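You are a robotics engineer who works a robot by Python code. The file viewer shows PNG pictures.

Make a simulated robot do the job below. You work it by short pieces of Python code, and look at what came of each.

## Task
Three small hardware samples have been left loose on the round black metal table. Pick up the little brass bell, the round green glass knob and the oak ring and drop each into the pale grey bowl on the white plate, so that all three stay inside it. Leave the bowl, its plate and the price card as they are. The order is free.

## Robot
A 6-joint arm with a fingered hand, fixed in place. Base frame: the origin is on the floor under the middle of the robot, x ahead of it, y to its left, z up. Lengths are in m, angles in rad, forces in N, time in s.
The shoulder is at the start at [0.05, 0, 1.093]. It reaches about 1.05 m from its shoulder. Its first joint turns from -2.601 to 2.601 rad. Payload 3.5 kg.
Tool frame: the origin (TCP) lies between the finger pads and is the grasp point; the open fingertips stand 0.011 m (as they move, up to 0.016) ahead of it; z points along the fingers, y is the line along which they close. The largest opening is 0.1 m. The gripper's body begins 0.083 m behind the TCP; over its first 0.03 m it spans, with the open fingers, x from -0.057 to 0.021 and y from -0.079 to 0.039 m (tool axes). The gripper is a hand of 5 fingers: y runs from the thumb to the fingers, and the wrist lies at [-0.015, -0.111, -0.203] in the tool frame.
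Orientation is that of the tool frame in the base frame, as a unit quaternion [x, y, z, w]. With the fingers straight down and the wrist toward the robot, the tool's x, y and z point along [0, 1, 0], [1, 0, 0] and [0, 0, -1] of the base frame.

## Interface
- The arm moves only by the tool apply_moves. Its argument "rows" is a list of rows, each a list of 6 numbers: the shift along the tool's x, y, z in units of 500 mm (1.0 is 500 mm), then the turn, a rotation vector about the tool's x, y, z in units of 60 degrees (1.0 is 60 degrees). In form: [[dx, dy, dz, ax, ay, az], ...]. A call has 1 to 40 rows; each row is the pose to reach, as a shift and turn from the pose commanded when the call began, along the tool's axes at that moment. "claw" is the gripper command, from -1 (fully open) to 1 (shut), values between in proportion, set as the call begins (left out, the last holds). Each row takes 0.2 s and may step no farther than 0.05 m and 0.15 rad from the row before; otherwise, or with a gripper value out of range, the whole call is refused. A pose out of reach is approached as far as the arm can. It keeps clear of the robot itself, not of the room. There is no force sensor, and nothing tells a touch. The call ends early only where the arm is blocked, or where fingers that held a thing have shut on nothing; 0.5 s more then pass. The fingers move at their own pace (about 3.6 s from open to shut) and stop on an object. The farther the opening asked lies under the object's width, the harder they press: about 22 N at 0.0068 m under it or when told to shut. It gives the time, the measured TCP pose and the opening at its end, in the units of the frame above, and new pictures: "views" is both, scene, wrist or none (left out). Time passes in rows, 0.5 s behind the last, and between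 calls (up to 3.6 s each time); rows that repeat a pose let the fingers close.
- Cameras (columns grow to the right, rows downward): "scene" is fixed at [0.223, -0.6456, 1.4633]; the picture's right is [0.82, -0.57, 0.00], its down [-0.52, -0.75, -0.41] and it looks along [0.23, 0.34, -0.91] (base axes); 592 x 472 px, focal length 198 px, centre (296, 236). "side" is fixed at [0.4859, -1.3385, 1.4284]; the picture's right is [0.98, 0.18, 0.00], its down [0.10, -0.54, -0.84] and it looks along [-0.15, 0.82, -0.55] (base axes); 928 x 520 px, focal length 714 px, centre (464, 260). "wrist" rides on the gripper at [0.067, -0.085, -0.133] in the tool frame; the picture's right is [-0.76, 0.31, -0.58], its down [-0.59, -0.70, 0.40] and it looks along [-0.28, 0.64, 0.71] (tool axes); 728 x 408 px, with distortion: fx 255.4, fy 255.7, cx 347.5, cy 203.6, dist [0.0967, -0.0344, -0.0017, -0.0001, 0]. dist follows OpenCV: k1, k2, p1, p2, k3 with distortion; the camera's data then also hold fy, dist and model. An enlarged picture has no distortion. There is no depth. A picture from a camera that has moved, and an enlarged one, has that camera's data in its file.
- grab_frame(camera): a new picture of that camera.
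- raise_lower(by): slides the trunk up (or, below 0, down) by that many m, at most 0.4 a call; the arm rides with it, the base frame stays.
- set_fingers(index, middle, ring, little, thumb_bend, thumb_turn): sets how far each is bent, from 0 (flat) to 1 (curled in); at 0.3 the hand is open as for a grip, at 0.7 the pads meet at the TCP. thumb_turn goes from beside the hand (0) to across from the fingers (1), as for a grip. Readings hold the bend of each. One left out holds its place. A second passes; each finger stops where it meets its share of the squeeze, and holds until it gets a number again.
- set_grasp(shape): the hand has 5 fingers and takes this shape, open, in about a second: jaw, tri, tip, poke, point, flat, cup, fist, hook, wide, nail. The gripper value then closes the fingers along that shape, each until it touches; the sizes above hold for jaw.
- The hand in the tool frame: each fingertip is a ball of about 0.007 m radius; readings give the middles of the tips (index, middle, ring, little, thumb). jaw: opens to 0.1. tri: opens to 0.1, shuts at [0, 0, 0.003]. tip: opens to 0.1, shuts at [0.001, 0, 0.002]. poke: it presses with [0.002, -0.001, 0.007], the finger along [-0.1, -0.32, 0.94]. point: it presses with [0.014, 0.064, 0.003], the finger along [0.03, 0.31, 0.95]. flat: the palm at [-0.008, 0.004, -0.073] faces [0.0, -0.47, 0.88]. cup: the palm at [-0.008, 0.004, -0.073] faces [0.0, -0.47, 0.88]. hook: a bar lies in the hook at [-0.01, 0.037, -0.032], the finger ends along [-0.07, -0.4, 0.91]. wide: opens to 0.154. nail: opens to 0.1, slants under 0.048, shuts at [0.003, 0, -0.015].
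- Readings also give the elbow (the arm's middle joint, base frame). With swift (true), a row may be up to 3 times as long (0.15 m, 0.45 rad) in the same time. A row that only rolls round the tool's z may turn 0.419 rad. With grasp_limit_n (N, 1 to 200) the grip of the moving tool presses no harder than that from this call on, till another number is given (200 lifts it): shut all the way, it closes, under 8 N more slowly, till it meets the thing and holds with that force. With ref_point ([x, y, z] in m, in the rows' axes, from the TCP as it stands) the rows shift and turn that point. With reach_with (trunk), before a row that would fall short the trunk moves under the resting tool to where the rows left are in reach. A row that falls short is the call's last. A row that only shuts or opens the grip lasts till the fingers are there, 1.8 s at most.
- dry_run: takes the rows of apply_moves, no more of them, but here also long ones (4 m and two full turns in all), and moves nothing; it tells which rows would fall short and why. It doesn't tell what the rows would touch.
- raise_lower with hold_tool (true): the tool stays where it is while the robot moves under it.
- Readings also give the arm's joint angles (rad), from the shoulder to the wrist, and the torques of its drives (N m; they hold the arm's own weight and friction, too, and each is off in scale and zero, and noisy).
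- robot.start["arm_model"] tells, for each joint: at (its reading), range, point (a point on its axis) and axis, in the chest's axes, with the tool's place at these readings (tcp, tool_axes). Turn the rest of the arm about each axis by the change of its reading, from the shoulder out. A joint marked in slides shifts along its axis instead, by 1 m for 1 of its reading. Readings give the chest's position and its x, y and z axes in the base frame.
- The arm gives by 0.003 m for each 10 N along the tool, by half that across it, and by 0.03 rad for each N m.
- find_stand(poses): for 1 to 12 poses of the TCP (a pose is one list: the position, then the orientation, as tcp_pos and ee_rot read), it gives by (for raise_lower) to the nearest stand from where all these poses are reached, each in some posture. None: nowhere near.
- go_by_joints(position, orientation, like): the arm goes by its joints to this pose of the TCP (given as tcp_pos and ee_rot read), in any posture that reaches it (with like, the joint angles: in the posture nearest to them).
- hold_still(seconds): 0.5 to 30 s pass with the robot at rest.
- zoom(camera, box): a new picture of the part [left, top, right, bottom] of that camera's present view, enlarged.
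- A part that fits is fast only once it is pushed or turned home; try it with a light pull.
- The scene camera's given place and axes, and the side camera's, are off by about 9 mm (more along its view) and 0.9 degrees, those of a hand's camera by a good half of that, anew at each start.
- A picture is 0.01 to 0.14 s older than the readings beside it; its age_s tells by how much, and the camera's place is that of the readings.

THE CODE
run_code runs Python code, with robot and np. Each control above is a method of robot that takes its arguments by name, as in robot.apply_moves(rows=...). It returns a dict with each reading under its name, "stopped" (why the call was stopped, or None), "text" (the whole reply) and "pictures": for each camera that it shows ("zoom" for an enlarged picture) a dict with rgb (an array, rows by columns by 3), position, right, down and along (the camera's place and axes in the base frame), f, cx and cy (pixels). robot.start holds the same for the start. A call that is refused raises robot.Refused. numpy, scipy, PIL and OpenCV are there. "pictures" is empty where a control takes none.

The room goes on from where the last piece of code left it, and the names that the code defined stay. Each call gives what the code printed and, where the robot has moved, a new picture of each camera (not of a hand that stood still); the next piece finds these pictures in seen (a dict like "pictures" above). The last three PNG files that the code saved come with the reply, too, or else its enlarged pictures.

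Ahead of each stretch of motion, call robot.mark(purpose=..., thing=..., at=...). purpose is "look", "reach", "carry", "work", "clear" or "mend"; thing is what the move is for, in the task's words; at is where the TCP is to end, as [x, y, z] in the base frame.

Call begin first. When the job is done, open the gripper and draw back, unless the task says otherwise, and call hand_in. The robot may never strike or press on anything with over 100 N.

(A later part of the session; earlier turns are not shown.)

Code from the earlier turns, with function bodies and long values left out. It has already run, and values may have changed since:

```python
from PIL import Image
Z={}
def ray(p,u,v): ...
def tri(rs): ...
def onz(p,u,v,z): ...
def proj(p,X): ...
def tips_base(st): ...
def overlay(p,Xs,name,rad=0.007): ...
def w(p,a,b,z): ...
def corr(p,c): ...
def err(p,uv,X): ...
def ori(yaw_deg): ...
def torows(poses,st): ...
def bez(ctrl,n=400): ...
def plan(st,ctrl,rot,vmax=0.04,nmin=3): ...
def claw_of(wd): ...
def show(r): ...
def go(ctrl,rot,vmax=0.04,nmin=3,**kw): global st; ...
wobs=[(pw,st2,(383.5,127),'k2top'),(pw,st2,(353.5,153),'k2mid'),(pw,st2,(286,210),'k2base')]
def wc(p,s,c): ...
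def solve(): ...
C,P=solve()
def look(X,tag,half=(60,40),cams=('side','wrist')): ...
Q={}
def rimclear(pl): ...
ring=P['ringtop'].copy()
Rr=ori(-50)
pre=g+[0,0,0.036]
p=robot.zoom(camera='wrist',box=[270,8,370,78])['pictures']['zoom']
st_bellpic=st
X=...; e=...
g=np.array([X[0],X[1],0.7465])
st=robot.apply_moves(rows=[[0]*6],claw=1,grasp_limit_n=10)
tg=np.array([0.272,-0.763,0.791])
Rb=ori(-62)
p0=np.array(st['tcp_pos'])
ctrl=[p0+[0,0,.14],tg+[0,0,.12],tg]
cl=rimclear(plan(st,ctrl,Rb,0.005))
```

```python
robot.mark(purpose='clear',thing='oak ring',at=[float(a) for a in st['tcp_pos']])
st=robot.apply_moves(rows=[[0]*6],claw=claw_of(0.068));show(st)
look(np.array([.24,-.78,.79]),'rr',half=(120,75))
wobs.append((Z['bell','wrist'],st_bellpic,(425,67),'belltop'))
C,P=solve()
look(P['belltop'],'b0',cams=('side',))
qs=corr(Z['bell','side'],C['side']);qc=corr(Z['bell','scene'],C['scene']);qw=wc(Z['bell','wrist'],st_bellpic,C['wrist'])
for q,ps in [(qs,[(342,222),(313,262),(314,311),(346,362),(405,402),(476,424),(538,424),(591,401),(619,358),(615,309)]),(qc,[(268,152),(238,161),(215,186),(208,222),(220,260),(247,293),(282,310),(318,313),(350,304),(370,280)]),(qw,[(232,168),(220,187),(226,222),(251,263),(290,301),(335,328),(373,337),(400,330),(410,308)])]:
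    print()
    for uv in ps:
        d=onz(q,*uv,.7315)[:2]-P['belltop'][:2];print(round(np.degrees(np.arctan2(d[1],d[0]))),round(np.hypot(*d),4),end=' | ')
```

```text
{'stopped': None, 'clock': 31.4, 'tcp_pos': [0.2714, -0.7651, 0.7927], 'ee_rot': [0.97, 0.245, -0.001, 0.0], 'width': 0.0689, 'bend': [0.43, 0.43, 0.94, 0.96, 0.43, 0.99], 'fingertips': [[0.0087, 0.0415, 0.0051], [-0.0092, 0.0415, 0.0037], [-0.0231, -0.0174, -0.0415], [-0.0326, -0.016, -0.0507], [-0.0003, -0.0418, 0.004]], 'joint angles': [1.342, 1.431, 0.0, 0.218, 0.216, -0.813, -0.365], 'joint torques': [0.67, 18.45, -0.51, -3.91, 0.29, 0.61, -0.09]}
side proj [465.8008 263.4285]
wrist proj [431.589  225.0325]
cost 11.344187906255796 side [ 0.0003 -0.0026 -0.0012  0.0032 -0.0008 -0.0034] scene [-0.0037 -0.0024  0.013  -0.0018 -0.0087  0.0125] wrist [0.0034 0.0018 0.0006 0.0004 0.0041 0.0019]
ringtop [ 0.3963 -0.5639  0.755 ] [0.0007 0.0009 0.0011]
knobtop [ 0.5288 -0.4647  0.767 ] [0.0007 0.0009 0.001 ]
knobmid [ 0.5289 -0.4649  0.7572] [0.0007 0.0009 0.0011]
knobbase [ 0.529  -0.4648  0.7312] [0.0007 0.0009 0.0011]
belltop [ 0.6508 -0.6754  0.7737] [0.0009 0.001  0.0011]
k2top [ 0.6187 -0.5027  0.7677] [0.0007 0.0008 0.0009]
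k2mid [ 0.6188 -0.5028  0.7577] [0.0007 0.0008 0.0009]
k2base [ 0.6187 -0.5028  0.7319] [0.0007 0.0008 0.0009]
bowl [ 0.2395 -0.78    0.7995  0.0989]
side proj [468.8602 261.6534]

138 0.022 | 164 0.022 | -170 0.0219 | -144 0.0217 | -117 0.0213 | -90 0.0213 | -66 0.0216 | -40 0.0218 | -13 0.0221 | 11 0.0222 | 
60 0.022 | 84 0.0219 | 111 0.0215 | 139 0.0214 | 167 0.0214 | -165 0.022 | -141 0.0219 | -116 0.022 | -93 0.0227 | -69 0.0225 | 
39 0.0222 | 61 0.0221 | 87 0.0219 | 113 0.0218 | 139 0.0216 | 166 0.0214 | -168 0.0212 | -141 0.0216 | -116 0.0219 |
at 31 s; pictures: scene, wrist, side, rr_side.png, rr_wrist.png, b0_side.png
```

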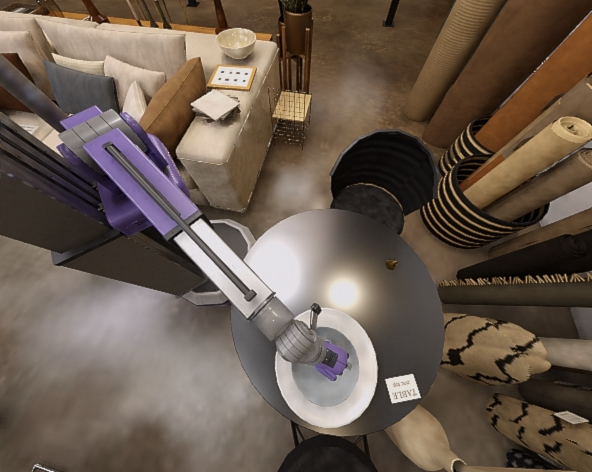

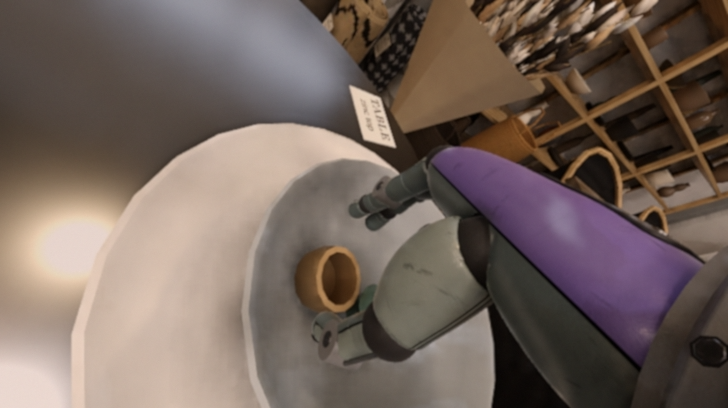

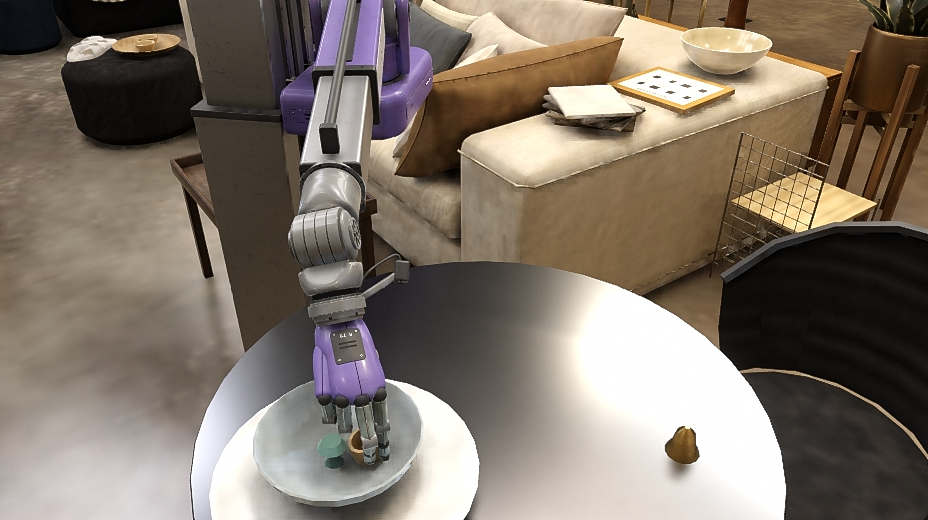

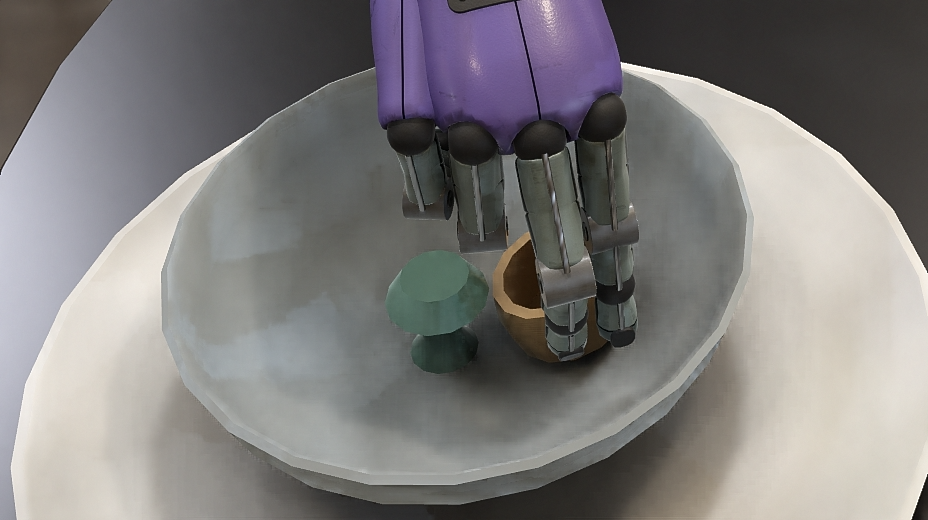

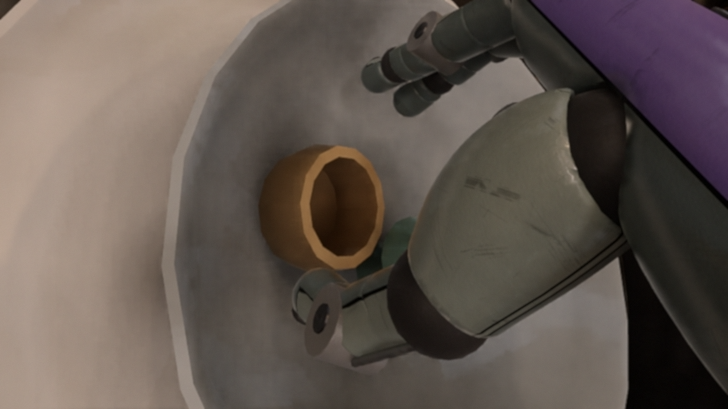

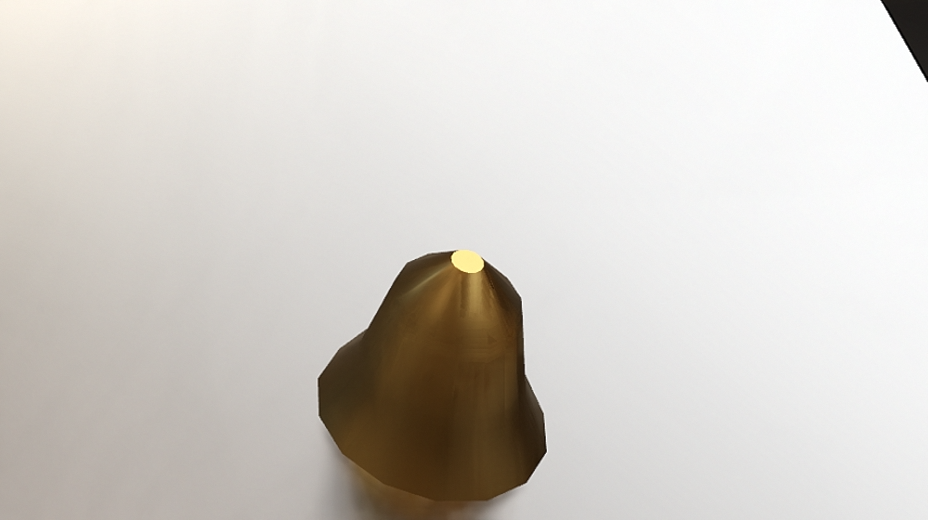

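```python
bell=P['belltop'].copy();Rl=ori(-48)
g=np.array([bell[0],bell[1],0.757])+Rl.apply([0,0.001,0]);pre=g+[0,0,0.042]
p0=np.array(st['tcp_pos'])
ctrl=[p0+[0,0,.12],pre+[0,0,.08],pre]
cl=rimclear(plan(st,ctrl,Rl,0.005));print(cl);assert cl>0.83
d=robot.dry_run(rows=torows(plan(st,ctrl,Rl,0.042)+[(g,Rl)],st))['text'];print(d)
assert 'every row is in reach' in d
robot.mark(purpose='reach',thing='little brass bell',at=[float(a) for a in g])
go(ctrl,Rl,vmax=0.042)
look(P['belltop'],'b1')
```

```text
0.8394902680328911
every row is in reach
fingertips at the last pose, as now bent (base frame): [[0.686, -0.701, 0.753], [0.674, -0.713, 0.753], [0.624, -0.679, 0.798], [0.617, -0.686, 0.807], [0.625, -0.645, 0.754]]
{'stopped': None, 'clock': 36.0, 'tcp_pos': [0.6536, -0.6759, 0.8003], 'ee_rot': [0.935, 0.356, -0.001, 0.001], 'width': 0.0688, 'bend': [0.43, 0.43, 0.94, 0.96, 0.43, 0.99], 'fingertips': [[0.0087, 0.0415, 0.0051], [-0.0092, 0.0415, 0.0037], [-0.0231, -0.0174, -0.0415], [-0.0336, -0.0162, -0.0488], [-0.0003, -0.0418, 0.004]], 'joint angles': [0.86, 1.459, 0.0, 0.319, 0.012, -0.812, -0.024], 'joint torques': [-0.12, 21.29, -0.26, -3.04, 0.06, 0.67, 0.08]}
side proj [468.8602 261.6534]
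wrist proj [327.9241 196.3991]
at 36 s; pictures: scene, wrist, side, b1_side.png, b1_wrist.png
```

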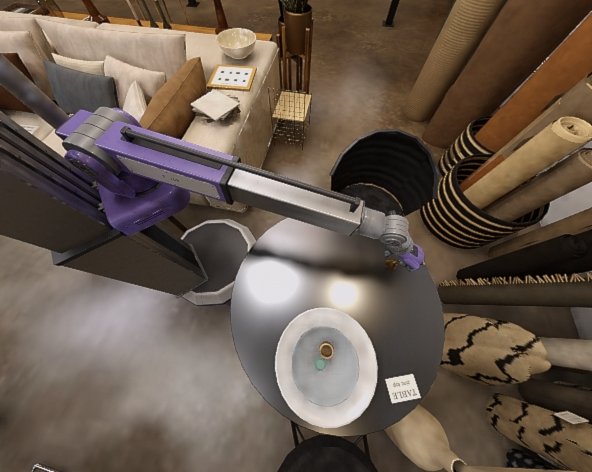

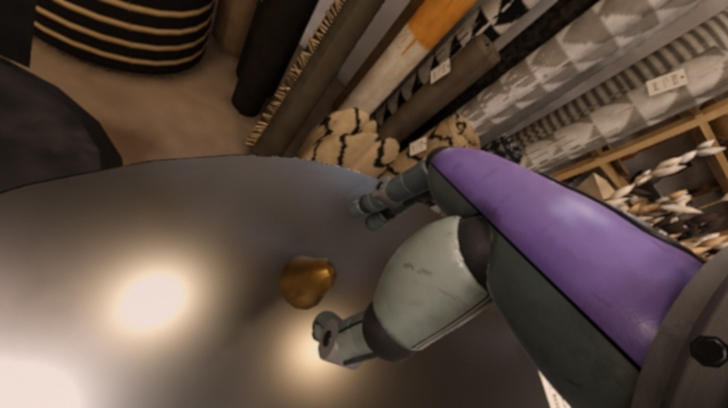

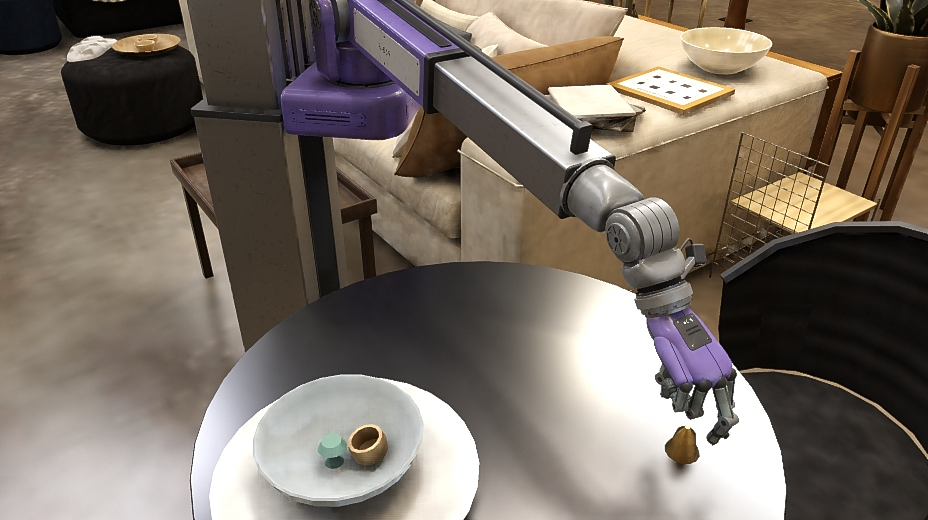

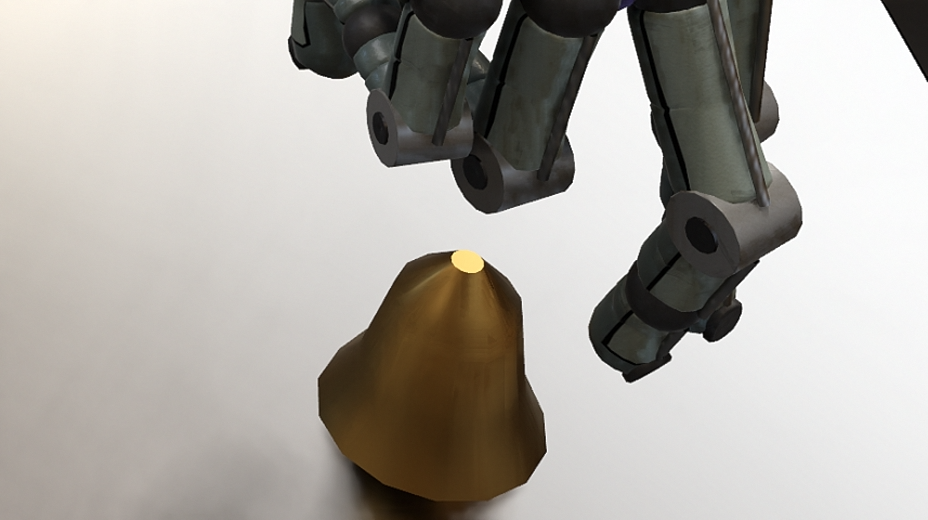

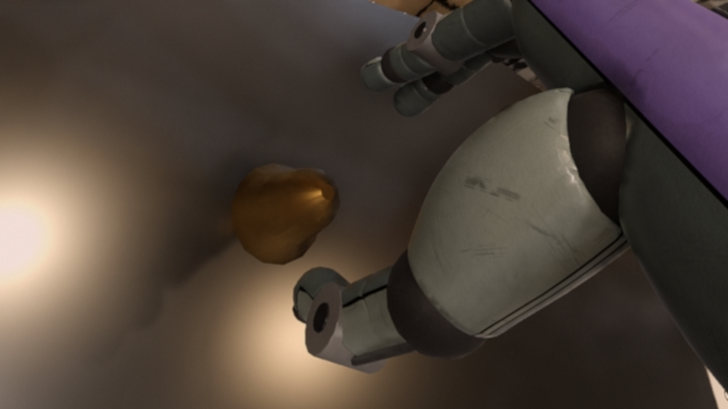

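```python
go([g],Rl,vmax=0.014)
st=robot.apply_moves(rows=[[0]*6],claw=1,grasp_limit_n=10);show(st)
look(P['belltop'],'b2')
look(np.array([.24,-.78,.78]),'bw',half=(100,80),cams=('scene',))
```

```text
{'stopped': None, 'clock': 37.4, 'tcp_pos': [0.6506, -0.6765, 0.756], 'ee_rot': [0.933, 0.359, -0.002, 0.0], 'width': 0.0688, 'bend': [0.43, 0.43, 0.94, 0.96, 0.43, 0.99], 'fingertips': [[0.0087, 0.0415, 0.0051], [-0.0092, 0.0415, 0.0037], [-0.0231, -0.0174, -0.0415], [-0.0336, -0.0162, -0.0488], [-0.0003, -0.0418, 0.004]], 'joint angles': [0.864, 1.405, 0.0, 0.323, 0.019, -0.759, -0.037], 'joint torques': [-0.14, 21.15, -0.61, -4.09, 0.04, 0.82, 0.0]}
{'stopped': None, 'clock': 40.0, 'tcp_pos': [0.6507, -0.6765, 0.7562], 'ee_rot': [0.933, 0.359, -0.002, 0.0], 'width': 0.0303, 'bend': [0.59, 0.61, 0.98, 1.0, 0.55, 1.0], 'fingertips': [[0.0087, 0.02, 0.0048], [-0.0092, 0.0191, 0.0033], [-0.0232, -0.0178, -0.0479], [-0.0323, -0.0178, -0.0569], [-0.0005, -0.0281, 0.0024]], 'joint angles': [0.864, 1.405, 0.0, 0.323, 0.019, -0.759, -0.037], 'joint torques': [-0.38, 21.44, -0.2, -4.67, 0.1, 0.76, -0.06]}
side proj [468.8602 261.6534]
wrist proj [397.0445 153.6861]
scene proj [297.7457 236.9356]
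at 40 s; pictures: scene, wrist, side, b2_side.png, b2_wrist.png, bw_scene.png
```

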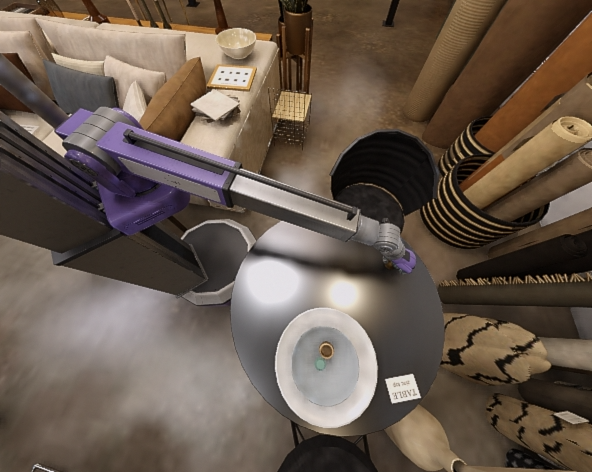

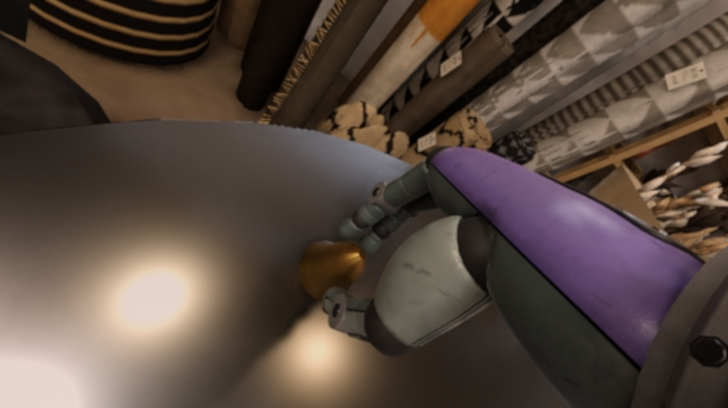

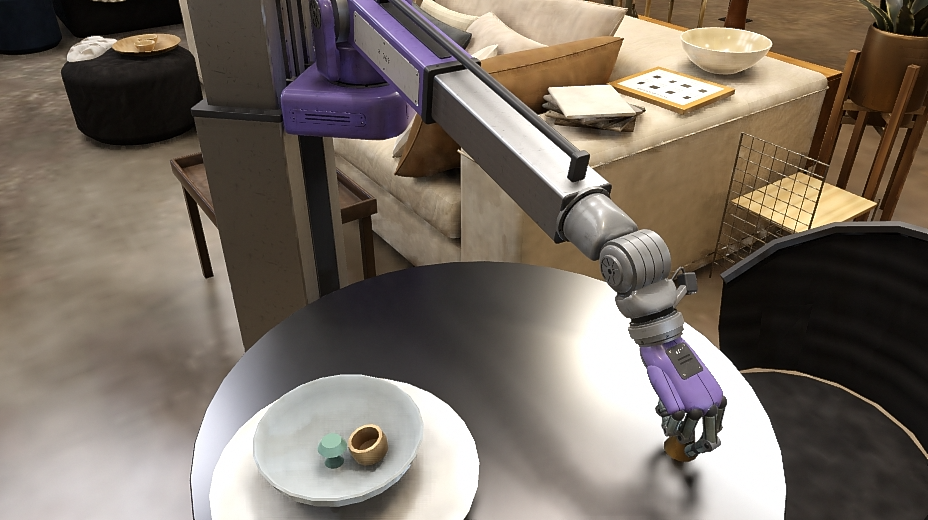

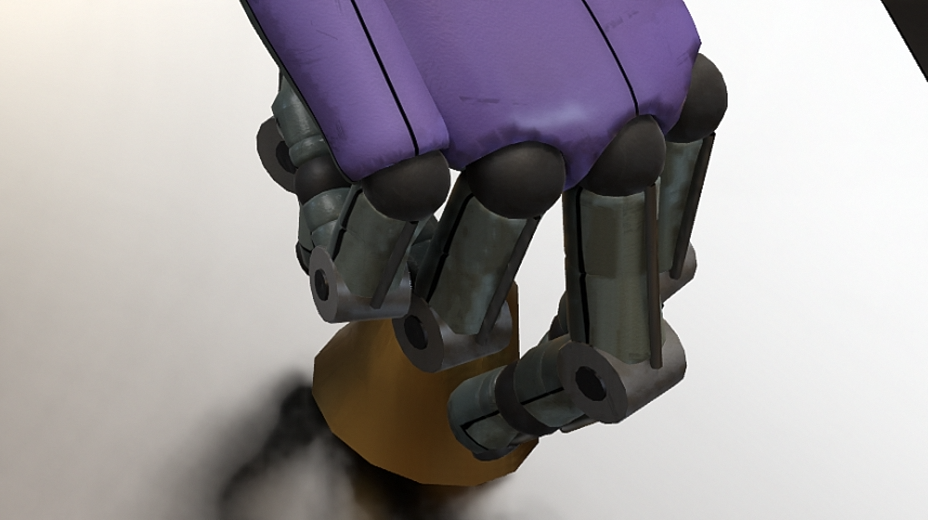

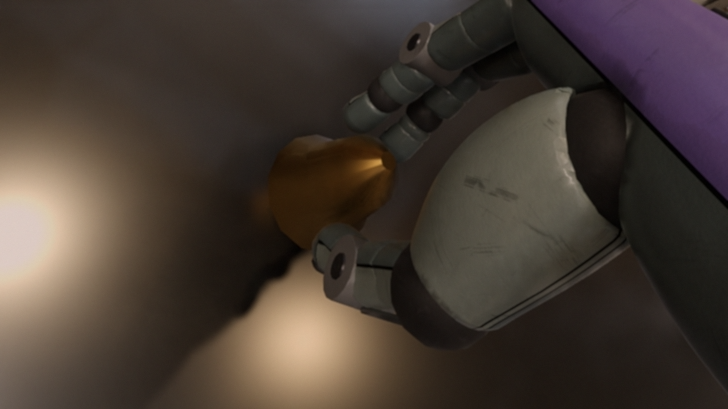

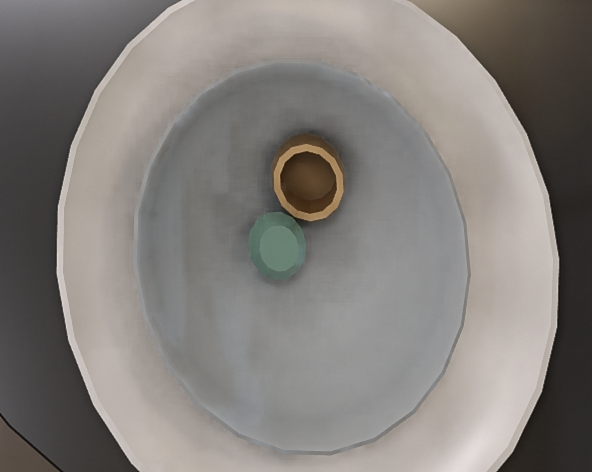

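```python
print(onz(Q['bw','scene'],277,246,.771),onz(Q['bw','scene'],309,176,.765))
tg=np.array([0.249,-0.817,0.800]);Rb=ori(-50)
p0=np.array(st['tcp_pos'])
ctrl=[p0+[0,0,.11],tg+[0,0,.15],tg]
cl=rimclear(plan(st,ctrl,Rb,0.005));print(cl);assert cl>0.85
robot.mark(purpose='carry',thing='little brass bell',at=[float(a) for a in tg])
go(ctrl,Rb,vmax=0.034)
look(np.array([.24,-.78,.79]),'bb',half=(120,75))
```

```text
[ 0.2268 -0.7784  0.771 ] [ 0.2664 -0.7605  0.765 ]
0.8665096011345664
{'stopped': None, 'clock': 45.9, 'tcp_pos': [0.2488, -0.8169, 0.7962], 'ee_rot': [0.939, 0.343, 0.003, 0.001], 'width': 0.0294, 'bend': [0.59, 0.61, 1.0, 1.0, 0.55, 1.0], 'fingertips': [[0.0089, 0.0212, 0.0038], [-0.0086, 0.0197, 0.0041], [-0.0226, -0.0204, -0.0551], [-0.031, -0.0169, -0.0627], [-0.0005, -0.0281, 0.0024]], 'joint angles': [1.417, 1.447, 0.0, 0.274, 0.414, -0.915, -0.709], 'joint torques': [0.0, 19.44, -0.73, -3.72, 0.55, 0.62, -0.07]}
side proj [465.7262 260.59  ]
wrist proj [278.2676 243.1669]
at 46 s; pictures: scene, wrist, side, bb_side.png, bb_wrist.png
```

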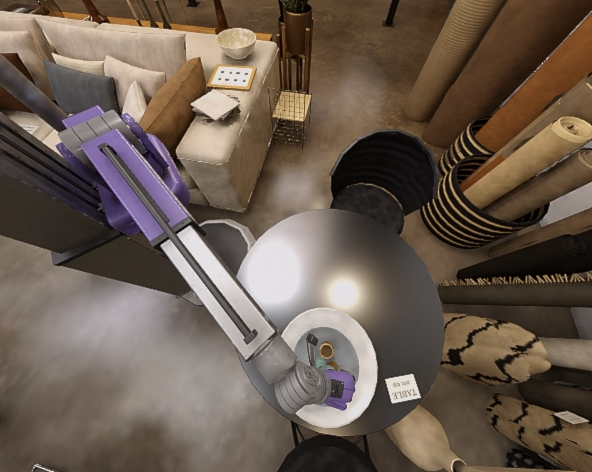

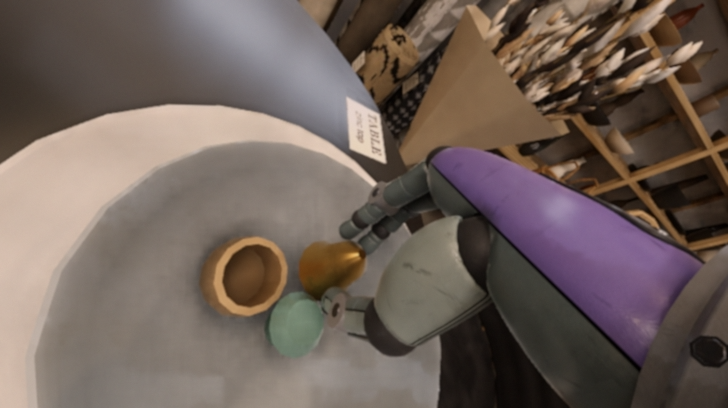

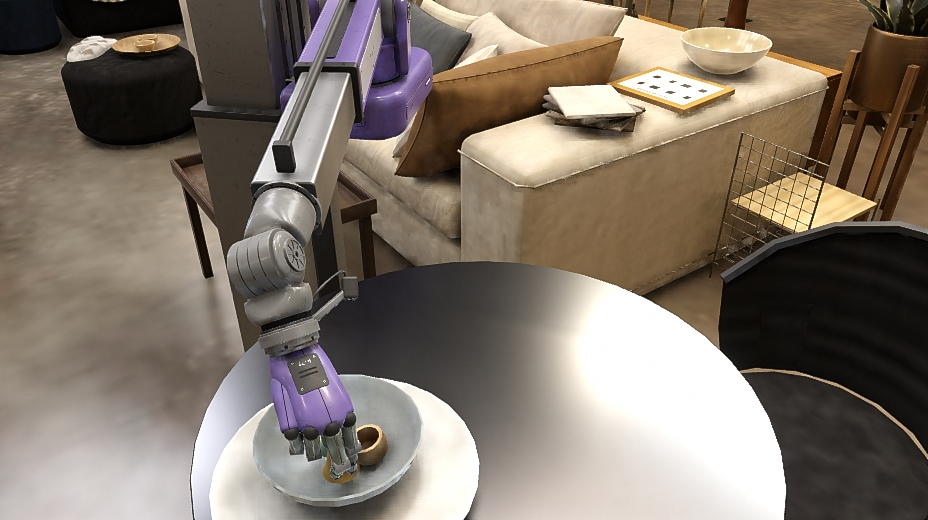

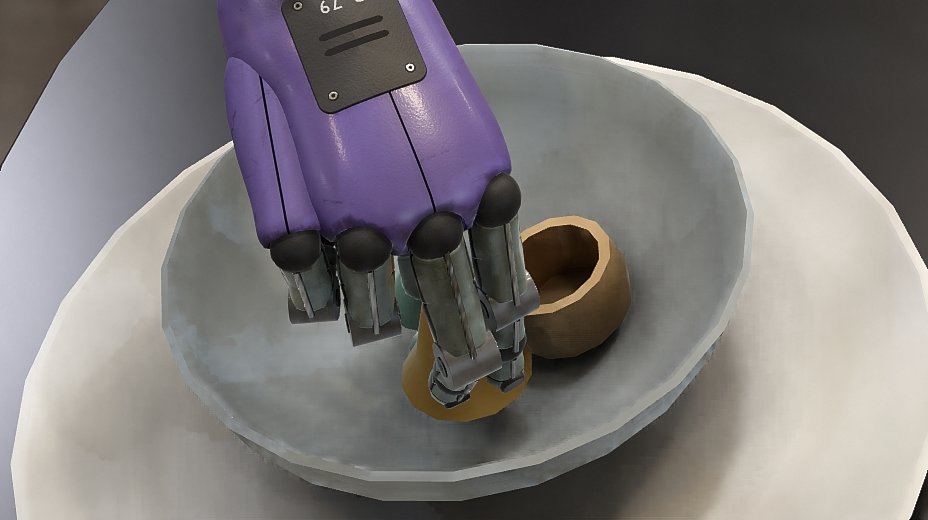

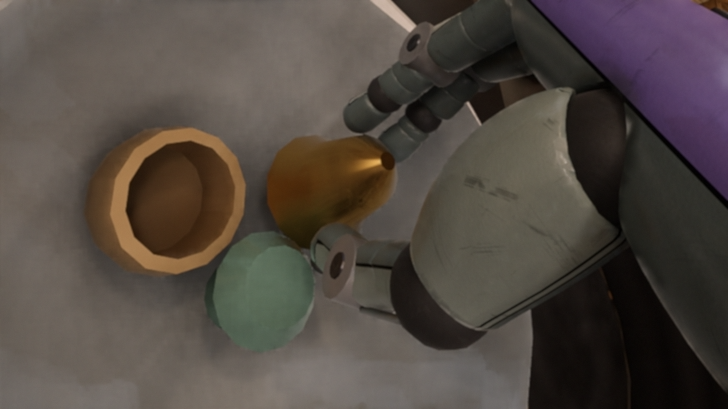

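```python
end=np.array([0.30,-0.64,0.97])
robot.mark(purpose='clear',thing='little brass bell',at=[float(a) for a in end])
st=robot.apply_moves(rows=[[0]*6],claw=claw_of(0.052));show(st)
look(np.array([.24,-.78,.79]),'br',half=(120,75))
```

```text
{'stopped': None, 'clock': 47.6, 'tcp_pos': [0.2488, -0.8169, 0.7963], 'ee_rot': [0.939, 0.343, 0.003, 0.0], 'width': 0.0522, 'bend': [0.49, 0.49, 0.94, 0.96, 0.49, 1.0], 'fingertips': [[0.0092, 0.0324, 0.0035], [-0.0087, 0.0329, 0.004], [-0.0226, -0.0173, -0.0415], [-0.0327, -0.0162, -0.0502], [-0.0006, -0.034, 0.003]], 'joint angles': [1.417, 1.447, 0.0, 0.274, 0.414, -0.915, -0.709], 'joint torques': [0.83, 20.02, -0.69, -2.98, 0.46, 0.52, -0.17]}
side proj [465.7262 260.59  ]
wrist proj [278.0449 242.9925]
at 48 s; pictures: scene, wrist, side, br_side.png, br_wrist.png
```

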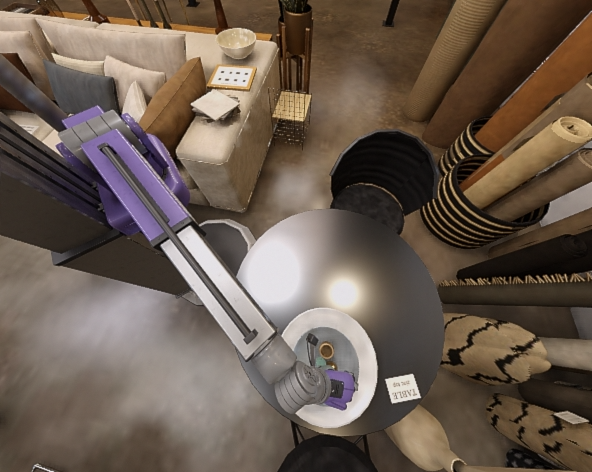

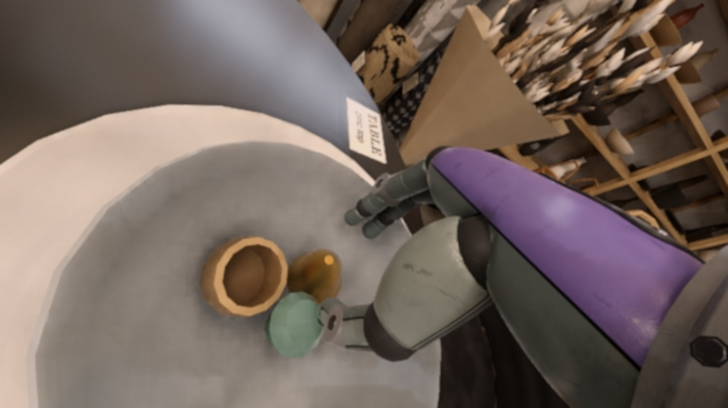

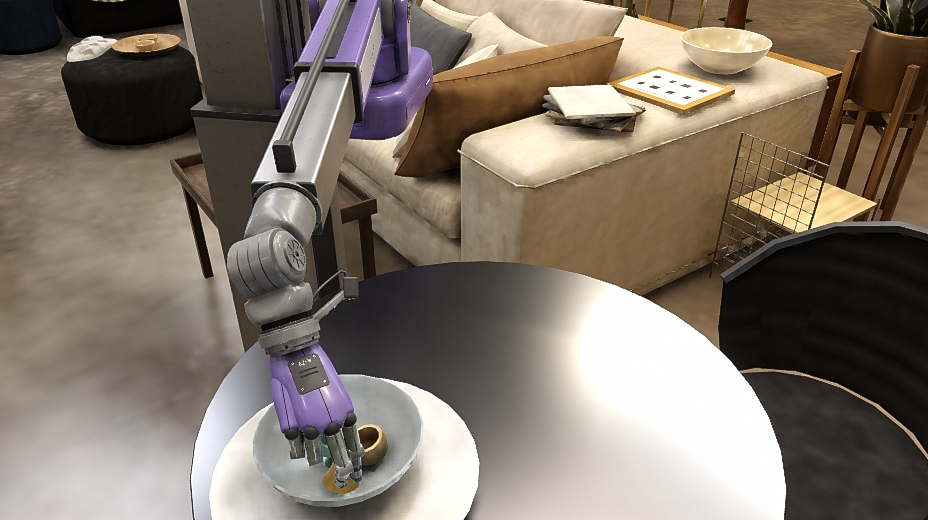

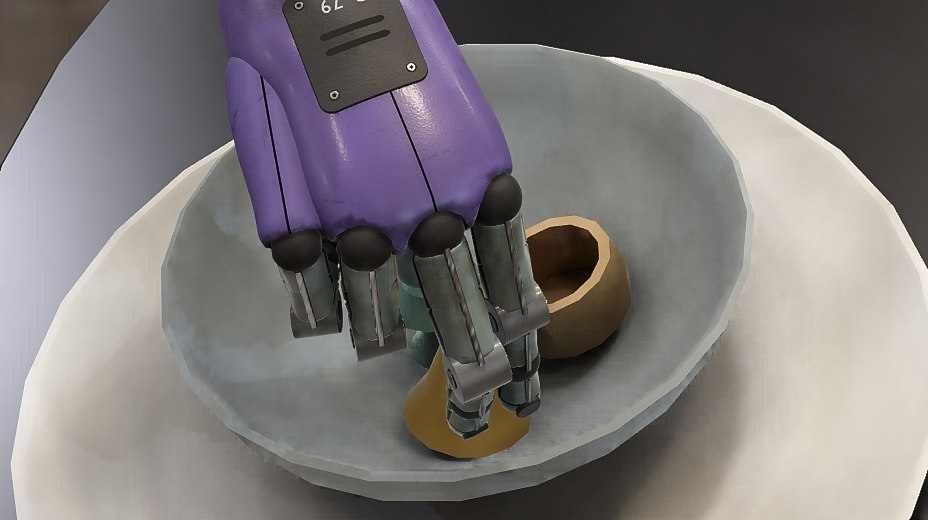

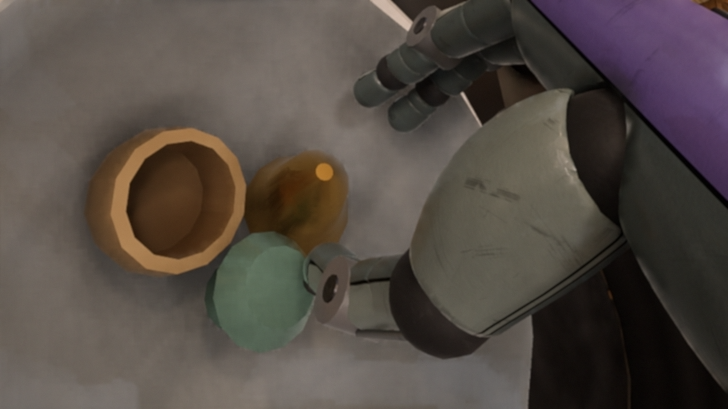

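```python
p0=np.array(st['tcp_pos'])
end=np.array([0.33,-0.64,0.96])
robot.mark(purpose='clear',thing='little brass bell',at=[float(a) for a in end])
pl=plan(st,[p0+[-0.01,0.02,.14],end],Rb,0.042)[1:]
st=robot.apply_moves(rows=torows(pl,st),claw=-1);show(st)
for cam,box in [('side',[200,360,490,520]),('scene',[250,300,430,440])]:
    p=robot.zoom(camera=cam,box=box)['pictures']['zoom'];Image.fromarray(p['rgb']).save(f'end_{cam}.png')
```

```text
{'stopped': None, 'clock': 50.0, 'tcp_pos': [0.332, -0.6392, 0.9617], 'ee_rot': [0.94, 0.341, -0.001, -0.001], 'width': 0.1, 'bend': [0.3, 0.3, 0.94, 0.96, 0.27, 0.98], 'fingertips': [[0.0085, 0.0559, -0.0002], [-0.0084, 0.0572, 0.0041], [-0.0227, -0.0165, -0.0401], [-0.0321, -0.0161, -0.0488], [-0.0003, -0.0578, 0.0025]], 'joint angles': [1.232, 1.691, 0.0, 0.122, 0.239, -1.091, -0.403], 'joint torques': [0.14, 15.09, -0.96, 3.63, 0.48, 0.48, -0.18]}
at 50 s; pictures: scene, wrist, side, end_side.png, end_scene.png
```

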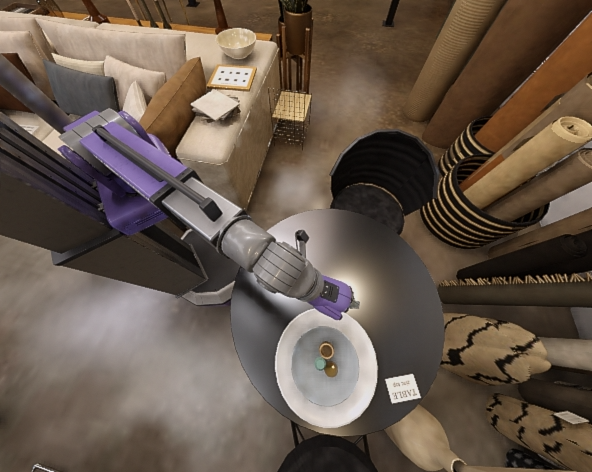

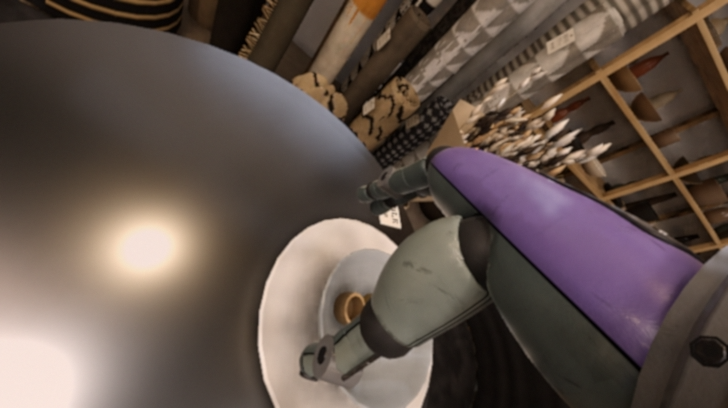

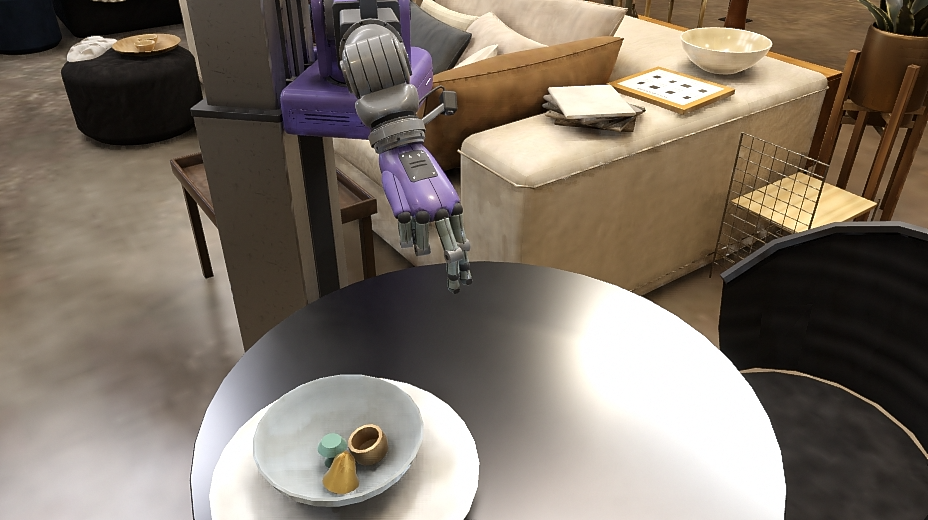

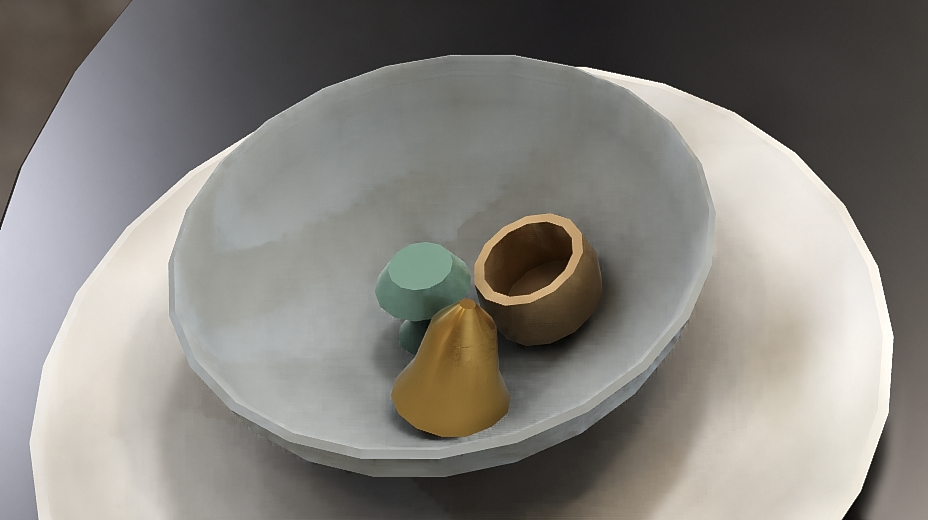

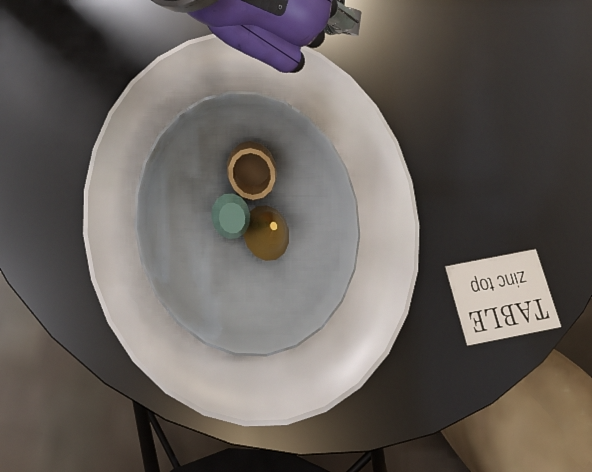

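Request:
hand_in()

```text
Handed in.
```

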